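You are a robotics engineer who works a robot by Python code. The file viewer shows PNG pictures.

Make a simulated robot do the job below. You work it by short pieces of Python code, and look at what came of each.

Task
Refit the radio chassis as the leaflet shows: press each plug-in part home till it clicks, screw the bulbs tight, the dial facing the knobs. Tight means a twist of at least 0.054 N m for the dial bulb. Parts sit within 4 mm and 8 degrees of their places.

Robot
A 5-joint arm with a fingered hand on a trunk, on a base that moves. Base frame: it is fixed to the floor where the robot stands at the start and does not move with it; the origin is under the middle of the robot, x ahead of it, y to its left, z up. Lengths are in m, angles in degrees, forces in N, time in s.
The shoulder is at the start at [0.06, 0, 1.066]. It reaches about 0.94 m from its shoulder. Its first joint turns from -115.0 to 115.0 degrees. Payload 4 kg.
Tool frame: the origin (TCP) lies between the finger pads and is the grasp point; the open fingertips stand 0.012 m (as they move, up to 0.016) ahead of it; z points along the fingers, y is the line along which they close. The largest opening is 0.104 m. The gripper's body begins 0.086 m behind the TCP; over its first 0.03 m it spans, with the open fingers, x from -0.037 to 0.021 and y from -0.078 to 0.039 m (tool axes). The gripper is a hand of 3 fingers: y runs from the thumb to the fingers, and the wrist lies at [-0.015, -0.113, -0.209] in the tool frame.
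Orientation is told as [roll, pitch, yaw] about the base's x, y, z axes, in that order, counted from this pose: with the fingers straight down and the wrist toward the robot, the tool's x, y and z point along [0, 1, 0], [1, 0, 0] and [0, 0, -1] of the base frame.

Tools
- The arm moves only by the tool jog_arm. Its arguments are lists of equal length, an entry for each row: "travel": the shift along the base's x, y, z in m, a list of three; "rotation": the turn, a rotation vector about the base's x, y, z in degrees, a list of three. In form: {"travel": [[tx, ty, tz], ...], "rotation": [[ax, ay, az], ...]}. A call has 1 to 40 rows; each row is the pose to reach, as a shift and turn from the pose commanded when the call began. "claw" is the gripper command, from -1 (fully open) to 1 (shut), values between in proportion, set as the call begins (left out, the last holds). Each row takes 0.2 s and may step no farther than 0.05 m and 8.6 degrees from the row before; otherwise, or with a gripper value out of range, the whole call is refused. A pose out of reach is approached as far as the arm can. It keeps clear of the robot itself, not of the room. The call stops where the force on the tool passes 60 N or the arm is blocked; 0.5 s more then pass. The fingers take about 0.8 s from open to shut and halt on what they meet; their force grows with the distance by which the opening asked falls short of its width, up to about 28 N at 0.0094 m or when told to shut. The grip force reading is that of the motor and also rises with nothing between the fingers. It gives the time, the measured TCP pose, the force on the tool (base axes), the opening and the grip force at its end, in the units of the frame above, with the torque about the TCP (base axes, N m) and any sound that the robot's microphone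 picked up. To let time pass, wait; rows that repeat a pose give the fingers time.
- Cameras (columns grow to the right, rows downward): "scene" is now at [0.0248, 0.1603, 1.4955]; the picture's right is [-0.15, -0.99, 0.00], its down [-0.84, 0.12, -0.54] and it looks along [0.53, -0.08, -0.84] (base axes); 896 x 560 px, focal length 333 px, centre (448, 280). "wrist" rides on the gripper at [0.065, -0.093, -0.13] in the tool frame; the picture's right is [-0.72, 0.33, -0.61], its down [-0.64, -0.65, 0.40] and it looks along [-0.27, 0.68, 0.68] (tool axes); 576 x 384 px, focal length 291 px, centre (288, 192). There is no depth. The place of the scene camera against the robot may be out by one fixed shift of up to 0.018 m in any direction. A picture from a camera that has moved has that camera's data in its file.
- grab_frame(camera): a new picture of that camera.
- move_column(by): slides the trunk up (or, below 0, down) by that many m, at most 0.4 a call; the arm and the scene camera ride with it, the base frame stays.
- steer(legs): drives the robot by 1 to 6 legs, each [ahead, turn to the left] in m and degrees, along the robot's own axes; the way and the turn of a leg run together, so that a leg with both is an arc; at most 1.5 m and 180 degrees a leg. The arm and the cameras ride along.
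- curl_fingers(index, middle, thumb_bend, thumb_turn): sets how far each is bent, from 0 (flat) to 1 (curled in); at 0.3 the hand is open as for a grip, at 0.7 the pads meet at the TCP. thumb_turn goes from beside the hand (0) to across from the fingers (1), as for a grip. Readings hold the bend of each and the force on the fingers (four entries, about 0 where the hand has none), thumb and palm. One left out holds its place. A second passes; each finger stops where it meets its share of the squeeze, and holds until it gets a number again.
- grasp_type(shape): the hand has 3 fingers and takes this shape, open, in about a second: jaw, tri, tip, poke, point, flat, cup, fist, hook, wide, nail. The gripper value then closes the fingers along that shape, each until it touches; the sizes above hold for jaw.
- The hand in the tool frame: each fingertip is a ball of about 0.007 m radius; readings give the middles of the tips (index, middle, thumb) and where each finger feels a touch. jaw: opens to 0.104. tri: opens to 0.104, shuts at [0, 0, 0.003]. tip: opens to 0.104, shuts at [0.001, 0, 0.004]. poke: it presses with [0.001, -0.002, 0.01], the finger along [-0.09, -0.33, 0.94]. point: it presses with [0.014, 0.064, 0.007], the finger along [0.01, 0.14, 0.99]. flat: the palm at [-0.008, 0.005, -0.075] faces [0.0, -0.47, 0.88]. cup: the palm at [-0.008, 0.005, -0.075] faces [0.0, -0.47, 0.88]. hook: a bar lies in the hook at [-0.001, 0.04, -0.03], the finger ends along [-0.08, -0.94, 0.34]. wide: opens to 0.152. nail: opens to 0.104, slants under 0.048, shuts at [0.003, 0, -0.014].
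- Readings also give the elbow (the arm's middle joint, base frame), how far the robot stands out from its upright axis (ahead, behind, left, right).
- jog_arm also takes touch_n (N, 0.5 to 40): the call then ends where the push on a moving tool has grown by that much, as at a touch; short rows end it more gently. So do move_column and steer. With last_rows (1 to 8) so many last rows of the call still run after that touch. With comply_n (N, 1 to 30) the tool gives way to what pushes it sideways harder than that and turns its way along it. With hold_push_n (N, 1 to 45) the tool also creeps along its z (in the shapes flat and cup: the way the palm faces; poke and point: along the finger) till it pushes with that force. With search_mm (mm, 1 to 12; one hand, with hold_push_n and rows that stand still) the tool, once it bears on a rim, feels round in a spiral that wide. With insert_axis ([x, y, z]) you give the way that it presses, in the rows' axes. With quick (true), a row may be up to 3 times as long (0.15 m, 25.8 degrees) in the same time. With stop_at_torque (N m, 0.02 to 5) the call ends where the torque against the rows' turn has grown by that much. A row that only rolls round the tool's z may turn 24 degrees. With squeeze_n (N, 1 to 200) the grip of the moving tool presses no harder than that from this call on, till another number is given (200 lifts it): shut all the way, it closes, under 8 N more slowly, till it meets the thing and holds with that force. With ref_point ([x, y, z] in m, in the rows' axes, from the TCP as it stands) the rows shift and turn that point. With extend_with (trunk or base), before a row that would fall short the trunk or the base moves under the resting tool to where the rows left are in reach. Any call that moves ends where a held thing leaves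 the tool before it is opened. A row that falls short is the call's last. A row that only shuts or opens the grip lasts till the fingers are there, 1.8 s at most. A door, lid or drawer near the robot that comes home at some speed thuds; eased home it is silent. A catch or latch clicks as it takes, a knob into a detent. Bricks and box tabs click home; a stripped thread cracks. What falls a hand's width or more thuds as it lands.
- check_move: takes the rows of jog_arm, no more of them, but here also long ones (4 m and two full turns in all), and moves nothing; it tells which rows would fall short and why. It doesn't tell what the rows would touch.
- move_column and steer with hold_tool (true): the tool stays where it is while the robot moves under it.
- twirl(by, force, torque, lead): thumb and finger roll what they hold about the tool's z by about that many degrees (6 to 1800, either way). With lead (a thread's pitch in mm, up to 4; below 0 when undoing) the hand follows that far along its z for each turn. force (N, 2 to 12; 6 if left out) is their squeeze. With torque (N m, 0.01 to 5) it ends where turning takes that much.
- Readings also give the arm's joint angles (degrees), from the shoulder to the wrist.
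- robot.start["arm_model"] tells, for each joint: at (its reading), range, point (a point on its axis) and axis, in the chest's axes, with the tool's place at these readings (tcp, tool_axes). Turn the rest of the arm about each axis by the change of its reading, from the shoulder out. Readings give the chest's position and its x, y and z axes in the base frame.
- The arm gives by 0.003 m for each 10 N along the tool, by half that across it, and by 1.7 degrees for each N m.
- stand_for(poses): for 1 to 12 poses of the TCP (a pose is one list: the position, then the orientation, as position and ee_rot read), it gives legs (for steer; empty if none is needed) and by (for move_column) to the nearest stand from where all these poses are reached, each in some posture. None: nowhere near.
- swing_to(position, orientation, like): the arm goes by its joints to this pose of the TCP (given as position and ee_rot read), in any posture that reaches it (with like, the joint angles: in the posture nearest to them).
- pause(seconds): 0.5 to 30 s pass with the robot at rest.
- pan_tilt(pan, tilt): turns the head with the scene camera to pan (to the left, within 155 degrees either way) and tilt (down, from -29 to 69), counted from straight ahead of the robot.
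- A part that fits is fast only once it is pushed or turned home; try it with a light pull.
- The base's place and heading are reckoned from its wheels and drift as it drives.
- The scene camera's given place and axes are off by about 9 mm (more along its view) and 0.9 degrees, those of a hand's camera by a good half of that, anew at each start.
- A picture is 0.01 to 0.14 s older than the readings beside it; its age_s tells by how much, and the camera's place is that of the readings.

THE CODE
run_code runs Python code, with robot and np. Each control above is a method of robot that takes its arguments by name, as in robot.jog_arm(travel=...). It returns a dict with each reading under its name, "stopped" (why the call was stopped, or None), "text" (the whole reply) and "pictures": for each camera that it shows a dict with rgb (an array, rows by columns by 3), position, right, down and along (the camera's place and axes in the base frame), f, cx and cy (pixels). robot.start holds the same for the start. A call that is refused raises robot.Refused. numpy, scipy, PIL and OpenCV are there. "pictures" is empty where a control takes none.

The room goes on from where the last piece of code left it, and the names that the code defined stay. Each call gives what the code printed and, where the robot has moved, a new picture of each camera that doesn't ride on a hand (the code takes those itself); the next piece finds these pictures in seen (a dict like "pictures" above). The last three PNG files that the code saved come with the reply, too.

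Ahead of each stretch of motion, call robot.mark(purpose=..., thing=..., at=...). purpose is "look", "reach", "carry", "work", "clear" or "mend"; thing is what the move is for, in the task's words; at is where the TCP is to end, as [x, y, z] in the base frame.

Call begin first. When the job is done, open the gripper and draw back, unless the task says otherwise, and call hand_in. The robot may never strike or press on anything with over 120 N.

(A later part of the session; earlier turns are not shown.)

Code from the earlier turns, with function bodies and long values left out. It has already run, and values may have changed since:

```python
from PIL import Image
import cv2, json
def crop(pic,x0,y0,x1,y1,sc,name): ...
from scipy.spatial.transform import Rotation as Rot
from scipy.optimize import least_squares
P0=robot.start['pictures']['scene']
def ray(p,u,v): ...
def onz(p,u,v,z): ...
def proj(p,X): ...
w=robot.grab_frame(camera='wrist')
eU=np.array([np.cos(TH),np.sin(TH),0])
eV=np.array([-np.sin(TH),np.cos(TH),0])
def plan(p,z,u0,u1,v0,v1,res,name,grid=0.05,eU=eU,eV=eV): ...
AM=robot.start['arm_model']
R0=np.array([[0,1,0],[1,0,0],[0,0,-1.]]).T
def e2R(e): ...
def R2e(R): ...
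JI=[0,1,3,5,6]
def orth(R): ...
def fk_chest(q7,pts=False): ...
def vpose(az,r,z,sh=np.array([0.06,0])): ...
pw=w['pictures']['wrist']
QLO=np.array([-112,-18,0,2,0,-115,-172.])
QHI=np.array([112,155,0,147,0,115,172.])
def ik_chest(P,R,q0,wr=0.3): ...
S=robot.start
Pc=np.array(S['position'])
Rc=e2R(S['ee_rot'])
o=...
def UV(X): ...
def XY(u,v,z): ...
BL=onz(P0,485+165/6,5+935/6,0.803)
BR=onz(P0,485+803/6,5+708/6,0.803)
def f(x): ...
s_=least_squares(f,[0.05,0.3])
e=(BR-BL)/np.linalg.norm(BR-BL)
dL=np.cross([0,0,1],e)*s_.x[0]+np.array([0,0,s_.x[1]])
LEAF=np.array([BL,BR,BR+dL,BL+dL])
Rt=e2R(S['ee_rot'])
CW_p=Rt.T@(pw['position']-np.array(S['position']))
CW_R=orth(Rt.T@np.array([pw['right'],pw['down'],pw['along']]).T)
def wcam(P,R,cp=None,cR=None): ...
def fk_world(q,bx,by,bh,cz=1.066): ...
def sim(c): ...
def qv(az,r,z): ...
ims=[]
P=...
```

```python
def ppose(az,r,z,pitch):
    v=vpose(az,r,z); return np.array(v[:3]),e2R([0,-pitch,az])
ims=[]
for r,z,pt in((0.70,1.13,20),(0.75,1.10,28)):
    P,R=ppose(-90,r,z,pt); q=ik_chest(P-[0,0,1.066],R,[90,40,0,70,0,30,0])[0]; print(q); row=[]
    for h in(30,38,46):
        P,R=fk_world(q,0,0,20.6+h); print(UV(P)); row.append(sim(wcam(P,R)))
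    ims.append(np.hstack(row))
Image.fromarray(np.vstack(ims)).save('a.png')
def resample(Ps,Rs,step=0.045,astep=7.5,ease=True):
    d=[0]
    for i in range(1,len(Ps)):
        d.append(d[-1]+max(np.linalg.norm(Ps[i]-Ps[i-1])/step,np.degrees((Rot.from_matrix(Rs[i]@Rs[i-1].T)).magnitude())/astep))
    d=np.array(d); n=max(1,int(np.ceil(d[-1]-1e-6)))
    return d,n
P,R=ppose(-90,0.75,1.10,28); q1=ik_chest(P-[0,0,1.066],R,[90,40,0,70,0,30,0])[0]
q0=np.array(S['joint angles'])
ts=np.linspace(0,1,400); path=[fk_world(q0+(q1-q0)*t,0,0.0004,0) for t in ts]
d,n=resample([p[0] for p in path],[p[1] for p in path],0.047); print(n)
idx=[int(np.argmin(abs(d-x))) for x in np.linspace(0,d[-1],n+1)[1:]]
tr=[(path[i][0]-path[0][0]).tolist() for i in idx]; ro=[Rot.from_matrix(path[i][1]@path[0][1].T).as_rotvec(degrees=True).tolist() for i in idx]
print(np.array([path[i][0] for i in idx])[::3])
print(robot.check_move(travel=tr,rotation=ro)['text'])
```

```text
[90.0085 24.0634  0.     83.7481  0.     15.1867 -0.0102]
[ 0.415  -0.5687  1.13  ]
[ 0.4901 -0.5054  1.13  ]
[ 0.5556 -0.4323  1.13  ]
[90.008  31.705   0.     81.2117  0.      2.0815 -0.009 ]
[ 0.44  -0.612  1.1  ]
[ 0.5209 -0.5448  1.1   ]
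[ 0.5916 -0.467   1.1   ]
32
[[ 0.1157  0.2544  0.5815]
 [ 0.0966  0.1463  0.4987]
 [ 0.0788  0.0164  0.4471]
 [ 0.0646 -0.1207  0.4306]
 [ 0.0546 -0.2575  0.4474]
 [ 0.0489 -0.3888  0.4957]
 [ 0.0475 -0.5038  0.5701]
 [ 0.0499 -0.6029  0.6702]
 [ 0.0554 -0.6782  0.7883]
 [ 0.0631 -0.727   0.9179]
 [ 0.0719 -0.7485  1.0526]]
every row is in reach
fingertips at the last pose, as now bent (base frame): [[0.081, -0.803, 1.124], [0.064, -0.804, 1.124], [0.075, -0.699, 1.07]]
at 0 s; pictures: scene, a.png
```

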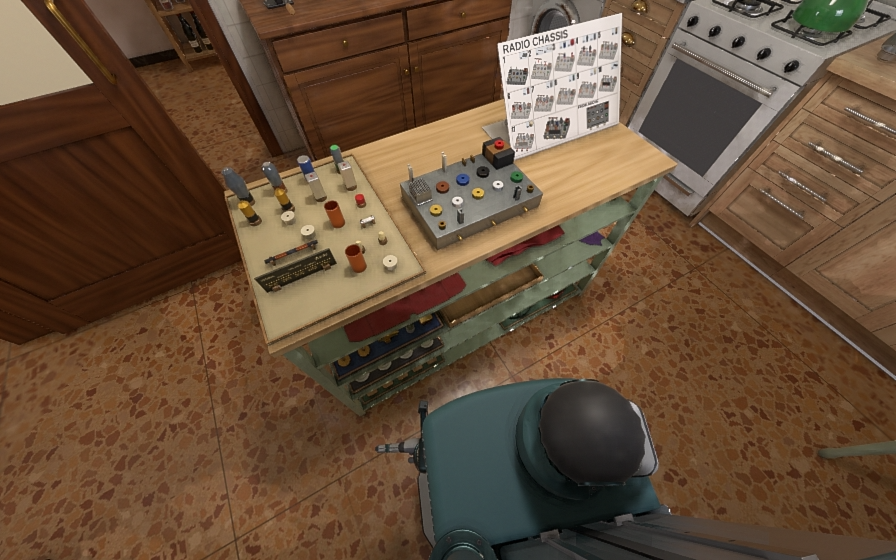

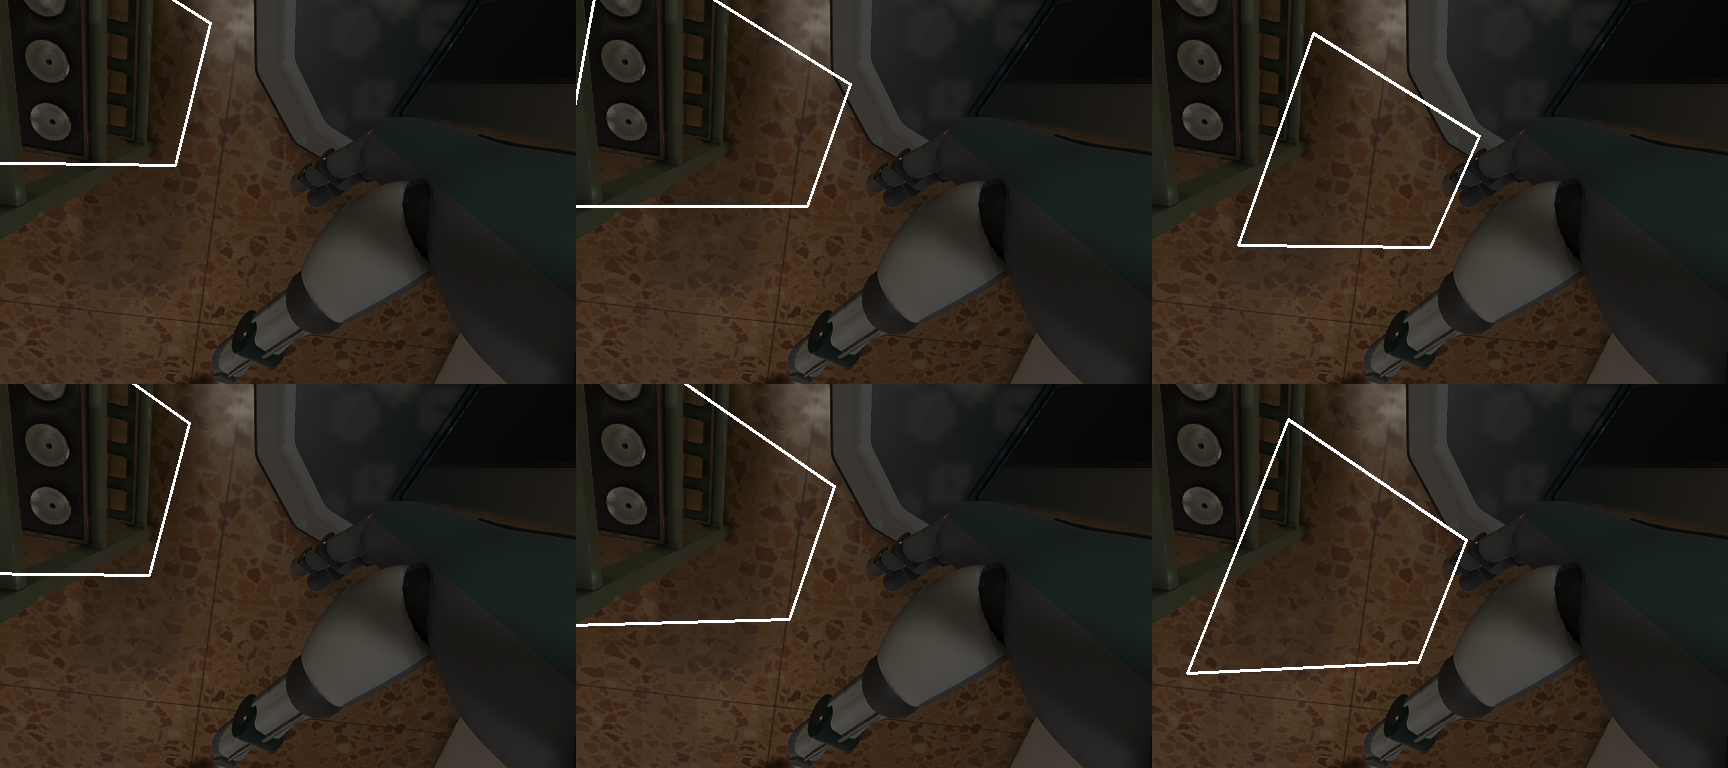

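```python
import pickle,os
LAST=dict(robot.start); LOG=[]
def upd(o,show=True):
    global LAST
    for k,v in o.items():
        if k not in('pictures',): LAST[k]=v
    LOG.append({k:v for k,v in o.items() if k!='pictures'})
    if show:
        ex={k:v for k,v in o.items() if k not in S and k not in('text','pictures')}
        print('t',o.get('time_s'),'P',o.get('position'),'e',o.get('ee_rot'),'F',o.get('force'),'T',o.get('wrist_torque'),'w',o.get('width'),'g',o.get('grip_force'),'stop:',o.get('stopped'),ex if ex else '')
    return o
def chest(st=None):
    st=st or LAST
    return np.array(st['chest position']),orth(np.array(st['chest axes']).T)
def cur(st=None):
    st=st or LAST
    return np.array(st['position']),e2R(st['ee_rot'])
P53=np.degrees(np.arctan2(0.7986,0.6018))
def poseR(P,p=None,j7=0.,st=None):
    """tool rotation that the 5 joints allow at P, for roll-axis pitch p (down) and roll j7"""
    p=P53 if p is None else p
    c,A=chest(st); Pc=A.T@(np.asarray(P)-c)-np.array([0.06,-0.0001,0])
    P0_,R0_=fk_chest([0,0,0,0,0,90+p,j7]); l=P0_[1]+0.0001
    az=np.arctan2(Pc[1],Pc[0])-np.arcsin(l/np.hypot(Pc[0],Pc[1]))
    return A@Rot.from_euler('z',az).as_matrix()@R0_
def cur_pj(st=None):
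    q=(st or LAST)['joint angles']; return q[1]+q[3]+q[5]-90,q[6]
def rows_from(path,step=0.045,astep=7.5,ease=True,nmin=1):
    Ps=[p[0] for p in path]; Rs=[p[1] for p in path]
    d,n=resample(Ps,Rs,step,astep); L=d[-1]
    if ease and L>2.0:
        ramp=[0.35,0.7]; m=int(np.ceil(max(L-2*sum(ramp),0))); w=np.array(ramp+[1]*m+ramp[::-1])
    else: w=np.ones(max(n,nmin))
    xs=np.cumsum(w)/w.sum()*L
    if L<1e-9: return [path[-1]]*len(w)
    idx=[int(np.argmin(abs(d-x))) for x in xs]; idx[-1]=len(path)-1
    return [path[i] for i in idx]
def torows(rows,P0_=None,R0_=None):
    if P0_ is None: P0_,R0_=cur()
    return dict(travel=[(p-P0_).tolist() for p,r in rows],rotation=[Rot.from_matrix(r@R0_.T).as_rotvec(degrees=True).tolist() for p,r in rows])
PICS=[]
def snap(cam='wrist',n=1,tag=''):
    fr=[robot.grab_frame(camera=cam)['pictures'][cam] for i in range(n)]
    p=dict(fr[-1]); p['rgb']=np.mean([f['rgb'] for f in fr],0).round().astype(np.uint8)
    p['cam']=cam; p['st']={k:v for k,v in LAST.items() if k not in('pictures','arm_model')}; p['tag']=tag; p['id']=len(PICS); p['stand']=STAND
    PICS.append(p); return p
STAND=0
p=snap('scene',4,'start'); p=snap('wrist',4,'start')
def qpath(t):
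    q=q0+(q1-q0)*t; s=t**1.8
    q[3]=q0[3]+(q1[3]-q0[3])*s; q[5]=q0[5]+(q1[5]-q0[5])*t**1.3
    return q
path=[fk_world(qpath(t),0,0.0004,0) for t in np.linspace(0,1,800)]
rows=rows_from(path,0.046); a=torows(rows,*path[0]); print(len(rows),np.array([r[0] for r in rows])[::4])
chk=robot.check_move(**a); print(chk['text'])
if chk['text'].startswith('every'):
    robot.mark(purpose='reach',thing='aerial rod (unfolding the arm, passing the leaflet)',at=rows[-1][0].tolist())
    o=upd(robot.jog_arm(**a)); print(o['text']); print(list(o['pictures']))
```

```text
33 [[ 0.1195  0.2723  0.6075]
 [ 0.093   0.1264  0.5271]
 [ 0.072  -0.0469  0.4818]
 [ 0.0586 -0.2283  0.4888]
 [ 0.0528 -0.3989  0.5481]
 [ 0.0534 -0.5464  0.6541]
 [ 0.0589 -0.6584  0.7965]
 [ 0.0675 -0.7278  0.9637]
 [ 0.075  -0.7496  1.1   ]]
every row is in reach
fingertips at the last pose, as now bent (base frame): [[0.081, -0.803, 1.124], [0.064, -0.804, 1.124], [0.075, -0.699, 1.07]]
t 7.5 P [0.0747, -0.7518, 1.101] e [-0.1, -27.8, -89.9] F [-0.3, -0.5, 0.0] T [0.02, 0.0, -0.01] w 0.1034 g 0.1 stop: None {"joints allow a turn about the tool's z of": [0.0, 0.0]}
time_s: 7.5
position: [0.0747, -0.7518, 1.101]
ee_rot: [-0.1, -27.8, -89.9]
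force: [-0.3, -0.5, 0.0]
wrist_torque: [0.02, 0.0, -0.01]
width: 0.1034
grip_force: 0.1
shape: jaw
bend: [0.3, 0.3, 0.3, 0.97]
finger forces: [0.1, 0.0, 0.1, 0.0, 0.0, 0.0]
fingertips: [[0.0065, 0.0587, 0.0035], [-0.0115, 0.0594, 0.004], [-0.0002, -0.0587, 0.0027]]
joint angles: [90.0, 31.9, 0.0, 80.3, 0.0, 3.0, -0.1]
elbow: [0.0597, -0.2118, 1.3278]
joints allow a turn about the tool's z of: [0.0, 0.0]
trunk travel left (down, up): [-0.579, 0.411]
robot x, y, heading: [0.0015, 0.0011, 0.2]
stands out: [0.286, 0.286, 0.326, 0.815]
chest position: [0.0002, -0.0003, 1.0629]
chest axes: [[1.0, 0.0, 0.0], [0.0, 1.0, 0.0002], [0.0, -0.0002, 1.0]]
head pan, tilt: [-8.5, 57.7]
[]
at 7 s; pictures: scene
```

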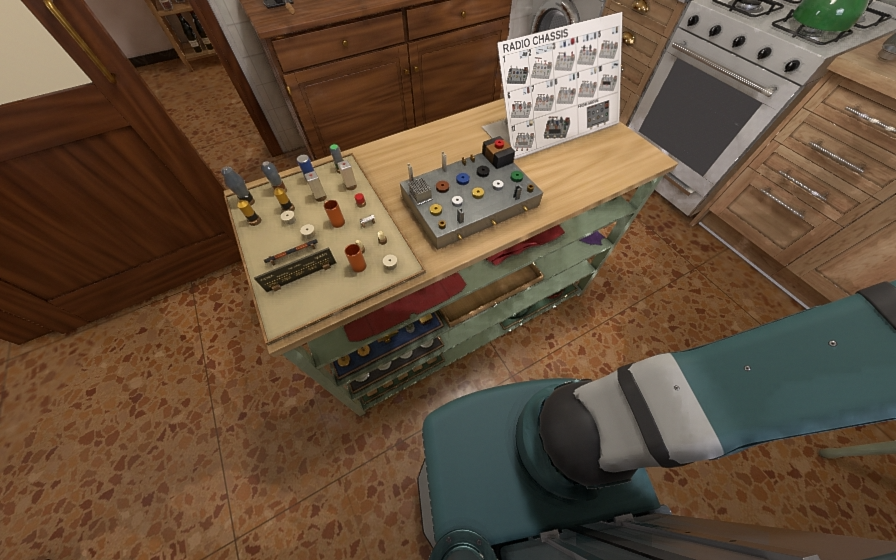

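```python
def fk_st(st=None):
    st=st or LAST; c,A=chest(st); P,R=fk_chest(st['joint angles']); return A@P+c,A@R
print(fk_st()[0]-cur()[0],Rot.from_matrix(fk_st()[1]@cur()[1].T).as_rotvec(degrees=True))
p=snap('scene',4,'unfolded')
robot.mark(purpose='reach',thing='aerial rod (base turns to its lane; leaflet is read on the way)',at=XY(0.575,-0.49,1.10).tolist())
o=upd(robot.steer(legs=[[0,64.6]])); STAND+=1
print(o['text'])
p=snap('wrist',6,'leaflet'); crop(p,0,0,576,384,2.5,'a.png')
ps=snap('scene',4,'turned')
```

```text
[ 0.0006 -0.0002 -0.0014] [ 0.0133 -0.002  -0.0146]
t 10.7 P [0.7116, -0.2498, 1.0995] e [0.0, -27.8, -24.9] F [-0.1, 0.1, -0.2] T [-0.04, 0.01, -0.02] w 0.1034 g 0.0 stop: None 
time_s: 10.7
position: [0.7116, -0.2498, 1.0995]
ee_rot: [0.0, -27.8, -24.9]
force: [-0.1, 0.1, -0.2]
wrist_torque: [-0.04, 0.01, -0.02]
width: 0.1034
grip_force: 0.0
shape: jaw
bend: [0.3, 0.3, 0.3, 0.97]
finger forces: [0.0, 0.1, 0.0, 0.0, 0.0, 0.1]
fingertips: [[0.0065, 0.0587, 0.0035], [-0.0115, 0.0594, 0.004], [-0.0002, -0.0587, 0.0027]]
joint angles: [90.0, 31.8, 0.0, 80.6, 0.0, 2.8, 0.0]
elbow: [0.2135, -0.0338, 1.3315]
trunk travel left (down, up): [-0.577, 0.413]
robot x, y, heading: [-0.0026, 0.0014, 64.9]
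stands out: [0.286, 0.286, 0.326, 0.814]
chest position: [0.0003, -0.0002, 1.0629]
chest axes: [[0.4225, 0.9063, 0.0], [-0.9063, 0.4225, 0.0001], [0.0001, -0.0001, 1.0]]
head pan, tilt: [-8.5, 57.7]
at 11 s; pictures: scene, a.png
```

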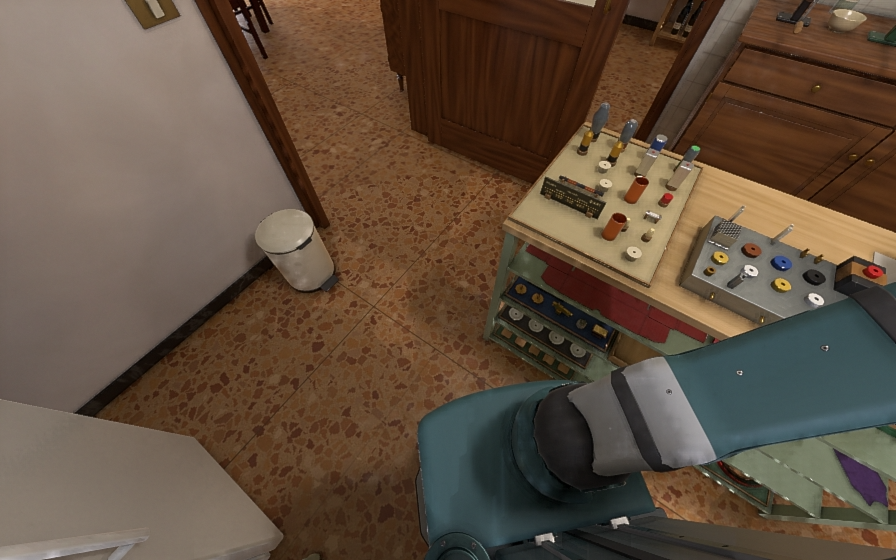

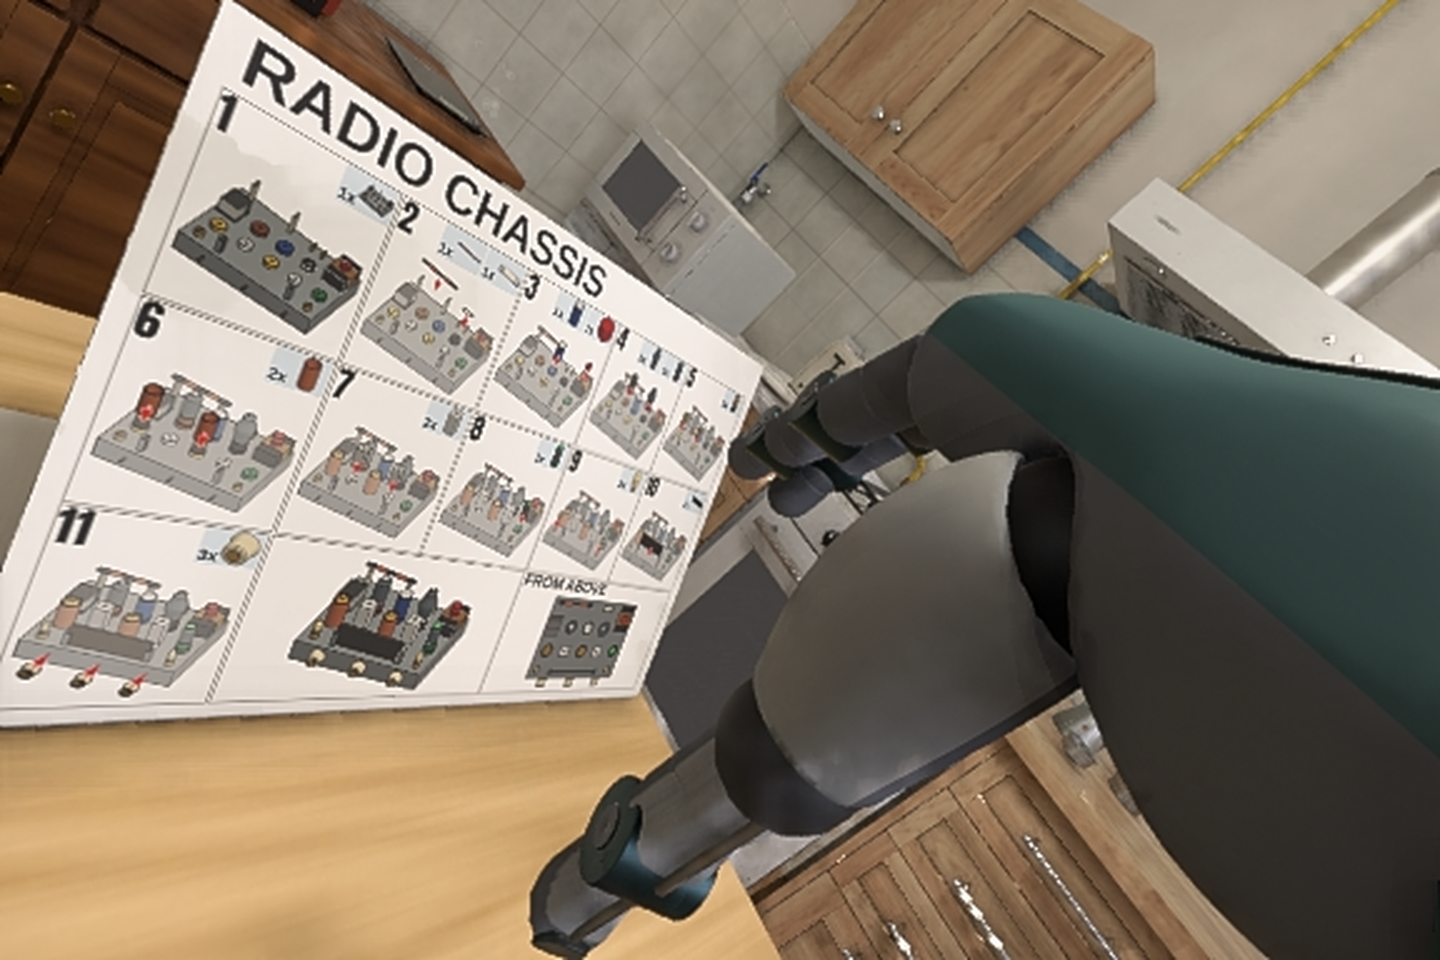

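```python
pl=PICS[3]; print(pl['tag'])
src=np.float32([[225/2.5,-3/2.5],[762/2.5,368/2.5],[641/2.5,697/2.5],[-60/2.5,728/2.5]])-0.5
M=cv2.getPerspectiveTransform(src,np.float32([[0,0],[2820,0],[2820,2000],[0,2000]]))
L=cv2.warpPerspective(pl['rgb'],M,(2820,2000),flags=cv2.INTER_LANCZOS4)
Image.fromarray(L[200:1400,0:1450]).save('a.png'); Image.fromarray(L[200:1400,1100:2820]).save('b.png'); Image.fromarray(L[1350:2000,0:2820]).resize((1974,455),Image.LANCZOS).save('c.png')
for u,v,z in[(283,540,0),(195,437,0.75),(195,437,0.9),(283,540,0.75),(335,280,0),(80,412,0),(505,220,0.8),(487,338,0)]:
    print((u,v,z),UV(onz(ps,u,v,z)))
```

```text
leaflet
(283, 540, 0) [-0.5586  0.5197  0.    ]
(195, 437, 0.75) [-0.3219  0.6031  0.75  ]
(195, 437, 0.9) [-0.2759  0.508   0.9   ]
(283, 540, 0.75) [-0.3253  0.3248  0.75  ]
(335, 280, 0) [0.3191 1.1729 0.    ]
(80, 412, 0) [-0.7829  1.563   0.    ]
(505, 220, 0.8) [0.5146 0.3768 0.8   ]
(487, 338, 0) [0.5148 0.3427 0.    ]
at 11 s; pictures: a.png, b.png, c.png
```

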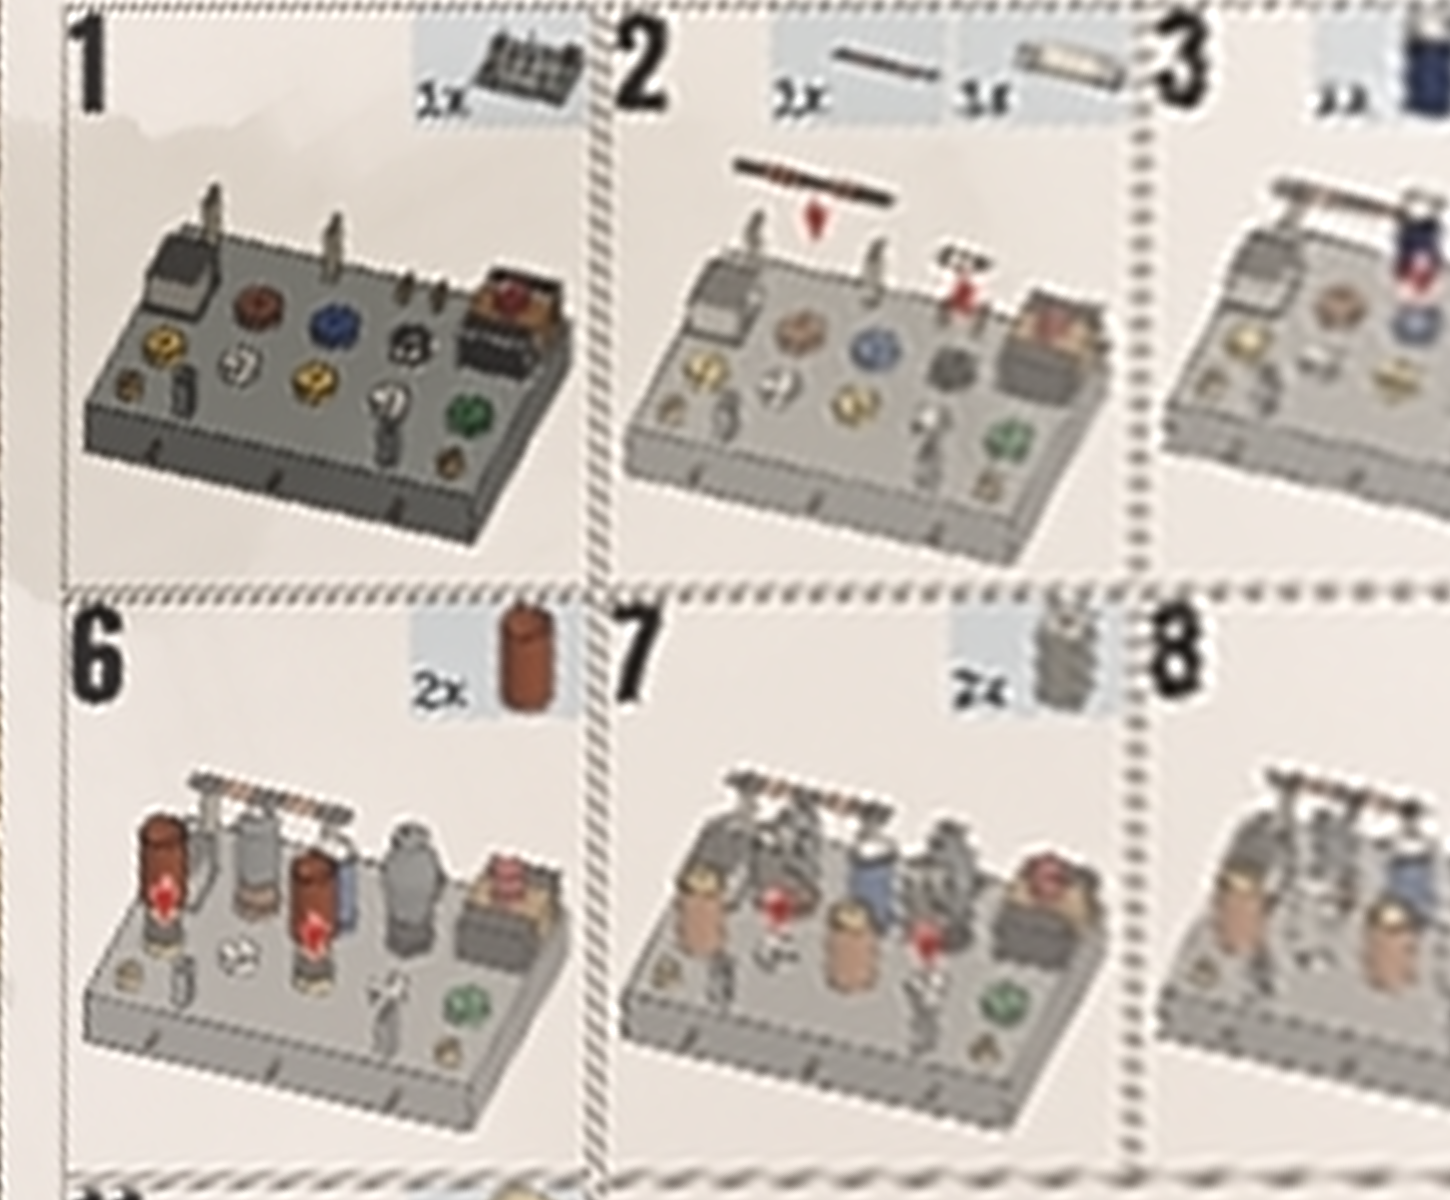

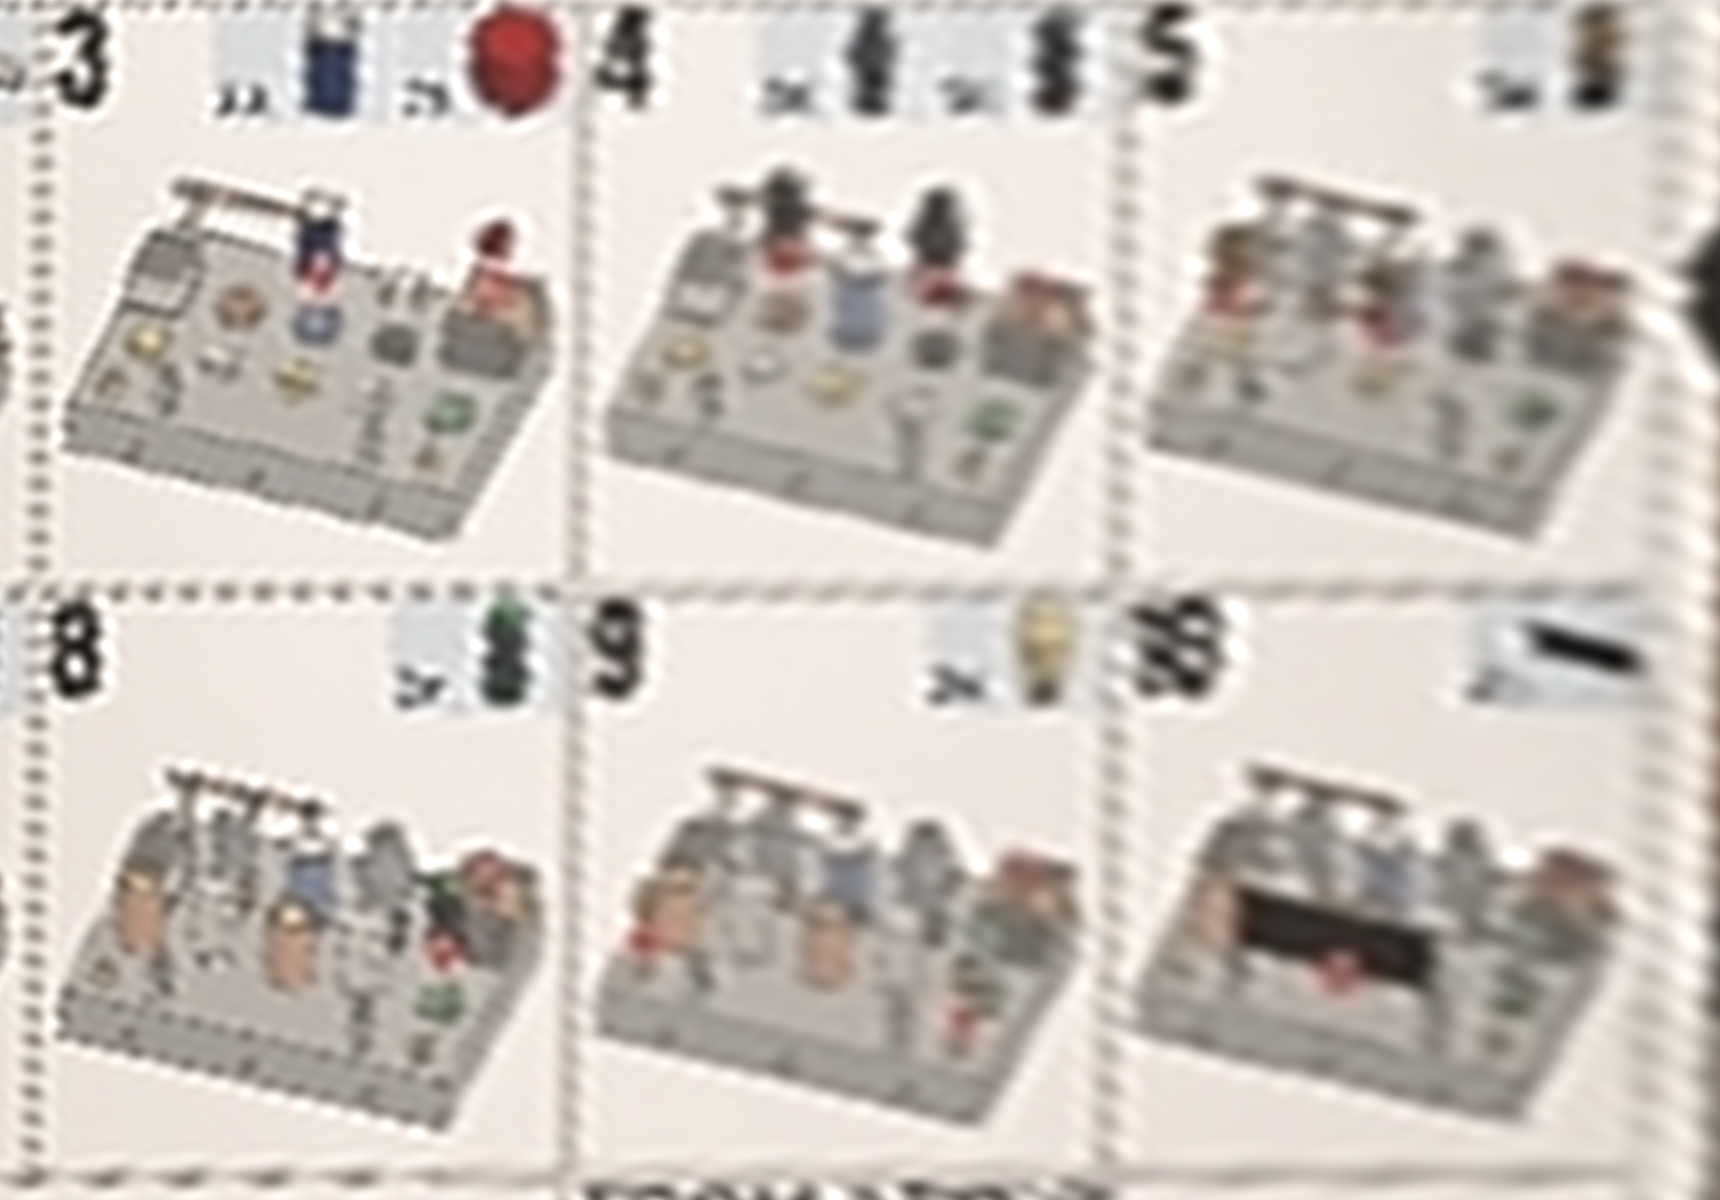

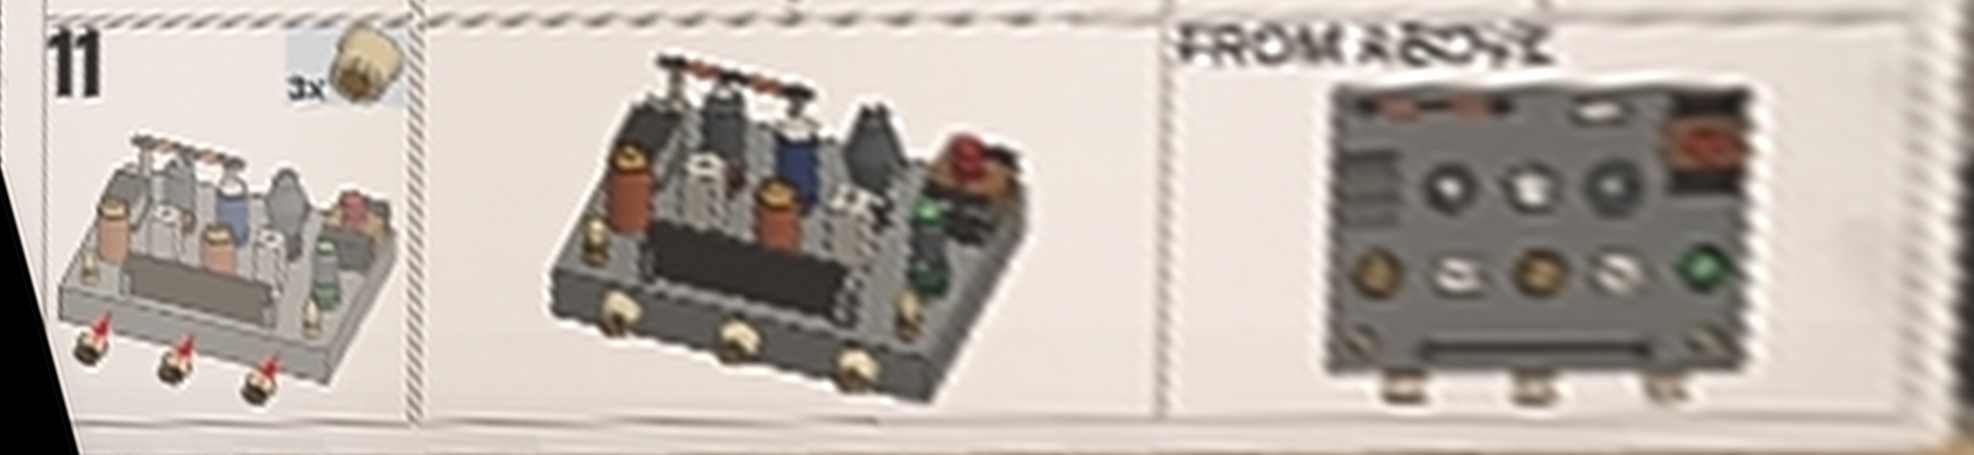

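```python
def claw(wd): return float(np.clip(1-2*wd/0.104,-1,1))
def smooth_path(wps,N=300,rad=0.03):
    """wps: list of (P,p,j7); corners rounded with radius rad"""
    W=np.array([np.r_[w[0],w[1],w[2]] for w in wps],float)
    def ln(a,b): return max(np.linalg.norm(a[:3]-b[:3]),abs(a[3]-b[3])*0.003,abs(a[4]-b[4])*0.003,1e-6)
    pts=[W[0]]
    for i in range(1,len(W)-1):
        a,b,c=W[i-1],W[i],W[i+1]
        r=rad[i-1] if isinstance(rad,(list,tuple)) else rad
        f1=min(0.5 if i>1 else 0.9,r/ln(a,b)); f2=min(0.5 if i<len(W)-2 else 0.9,r/ln(b,c))
        s=b+(a-b)*f1; e=b+(c-b)*f2
        for t in np.linspace(0,1,12): pts.append((1-t)**2*s+2*t*(1-t)*b+t*t*e)
    pts.append(W[-1]); pts=np.array(pts)
    d=np.r_[0,np.cumsum([ln(pts[i],pts[i+1]) for i in range(len(pts)-1)])]
    xs=np.linspace(0,d[-1],N)
    Q=np.stack([np.interp(xs,d,pts[:,k]) for k in range(5)],1)
    return [(q[:3],poseR(q[:3],q[3],q[4])) for q in Q]
def pj_meas():
    P,R=cur(); p0,j0=cur_pj()
    s=least_squares(lambda x:Rot.from_matrix(poseR(P,x[0],x[1])@R.T).as_rotvec(),[p0,j0])
    return s.x
def move(wps,step=0.04,astep=7.0,rad=0.03,width=None,check=True,hold=0,show=True,nmin=1,**kw):
    P,R=cur(); p0,j0=pj_meas()
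    W=[(P,p0,j0)]+[(np.array(w,float),P53,0.) if not isinstance(w,tuple) else (np.array(w[0],float),w[1],w[2]) for w in wps]
    path=smooth_path(W,rad=rad); rows=rows_from(path,step,astep,nmin=nmin); rows+= [rows[-1]]*hold
    assert len(rows)<=40,len(rows)
    a=torows(rows,*path[0])
    if check:
        c=robot.check_move(**a)['text']
        if not c.startswith('every'): print('NOT MOVED:',c); return None
    if width is not None: kw['claw']=claw(width)
    o=upd(robot.jog_arm(**a,**kw),show)
    if show: print('   err mm',(1000*(cur()[0]-rows[-1][0])).round(1),'rot',Rot.from_matrix(cur()[1]@rows[-1][1].T).as_rotvec(degrees=True).round(2))
    return o
def shoulder():
    c,A=chest(); return c+A@np.array([0.06,0,0])
def side_pt(r,z):
    c,A=chest(); P=c+A@np.array([0.075,-r,0]); P[2]=z; return P
def drive(legs,**kw):
    global STAND
    o=upd(robot.steer(legs=legs,**kw)); STAND+=1
    c,A=chest(); print('   base UV',UV(c),'heading',np.degrees(np.arctan2(A[1,0],A[0,0]))-20.6); return o
robot.mark(purpose='reach',thing='aerial rod',at=XY(0.66,0.235,1.07).tolist())
move([side_pt(0.52,1.07)],width=0.04)
p=snap('wrist',4,'ov0')
drive([[0.10,0],[0.025,11.5]])
p1=snap('wrist',4,'ov1'); snap('scene',4,'ov1')
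crop(p,0,0,576,384,2,'a.png'); crop(p1,0,0,576,384,2.5,'b.png')
```

```text
t 12.7 P [0.5031, -0.1501, 1.0702] e [0.1, -0.3, -24.9] F [-0.4, -0.3, 0.0] T [0.01, 0.01, -0.05] w 0.0398 g 0.0 stop: None {"joints allow a turn about the tool's z of": [0.0, 0.0]}
   err mm [-0.2  1.8  0.2] rot [-0.05 -0.31  0.11]
t 14.7 P [0.5733, 0.0686, 1.0696] e [0.0, -0.1, -13.3] F [0.7, 0.2, 1.4] T [-0.02, 0.0, -0.03] w 0.0398 g 0.1 stop: None 
   base UV [0.0886 0.0905 1.0642] heading 55.93212330308166
at 15 s; pictures: scene, a.png, b.png
```

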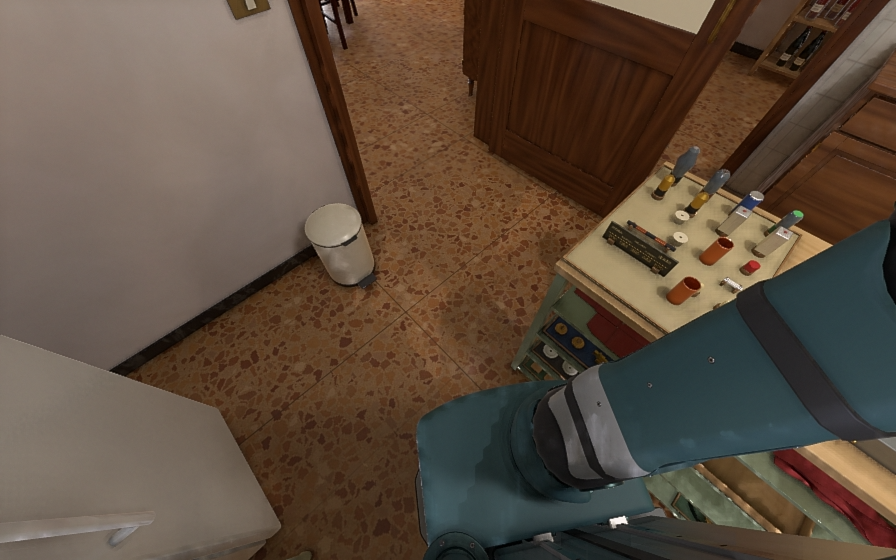

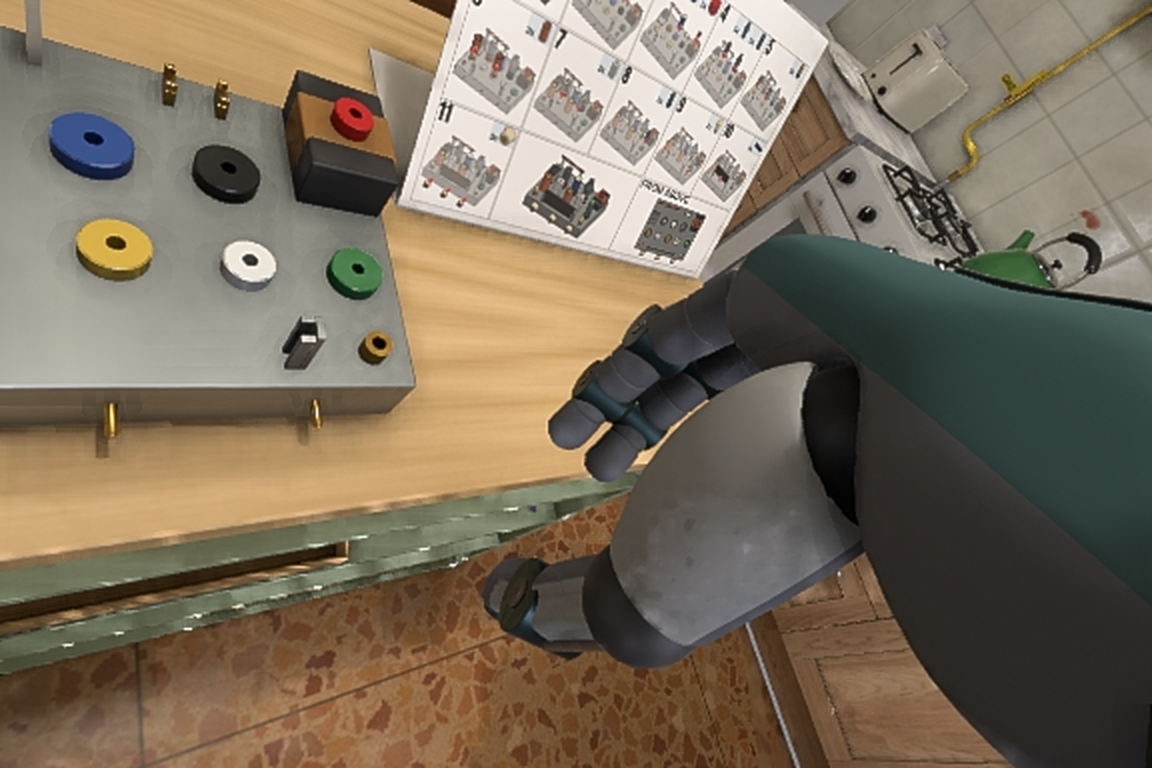

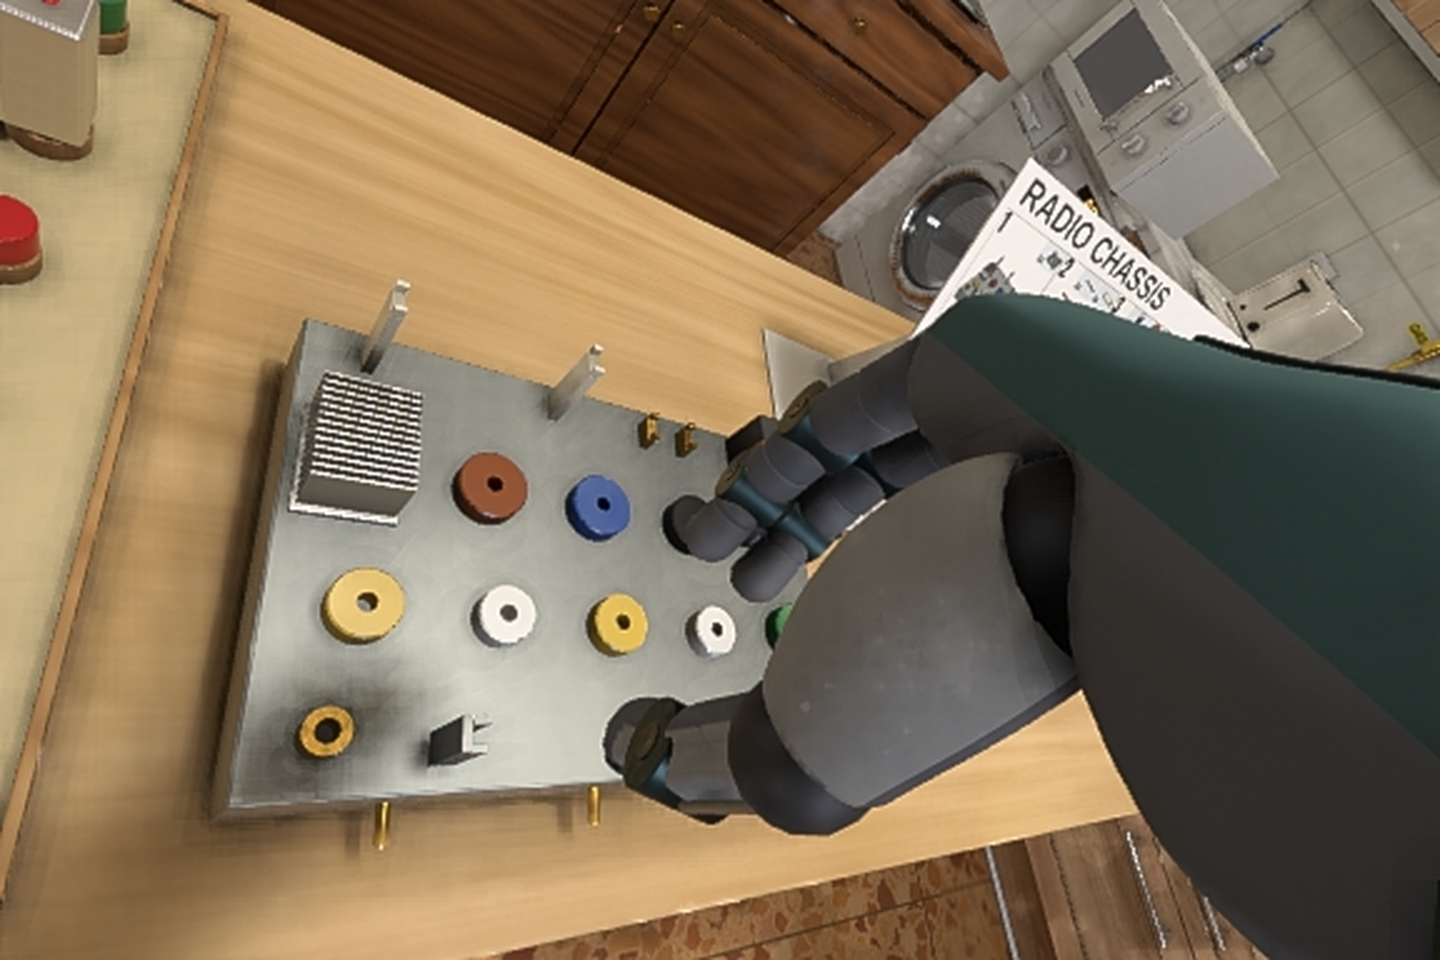

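```python
drive([[0.025,16]])
p2=snap('wrist',4,'ov2'); snap('scene',4,'ov2')
crop(p2,0,0,576,384,2.5,'a.png')
```

```text
t 16.2 P [0.5696, 0.2402, 1.0694] e [0.0, -0.3, 2.8] F [-0.6, 0.4, -0.8] T [0.03, 0.02, 0.01] w 0.0398 g 0.0 stop: None 
   base UV [0.0991 0.1121 1.0644] heading 72.07098700110583
at 16 s; pictures: scene, a.png
```

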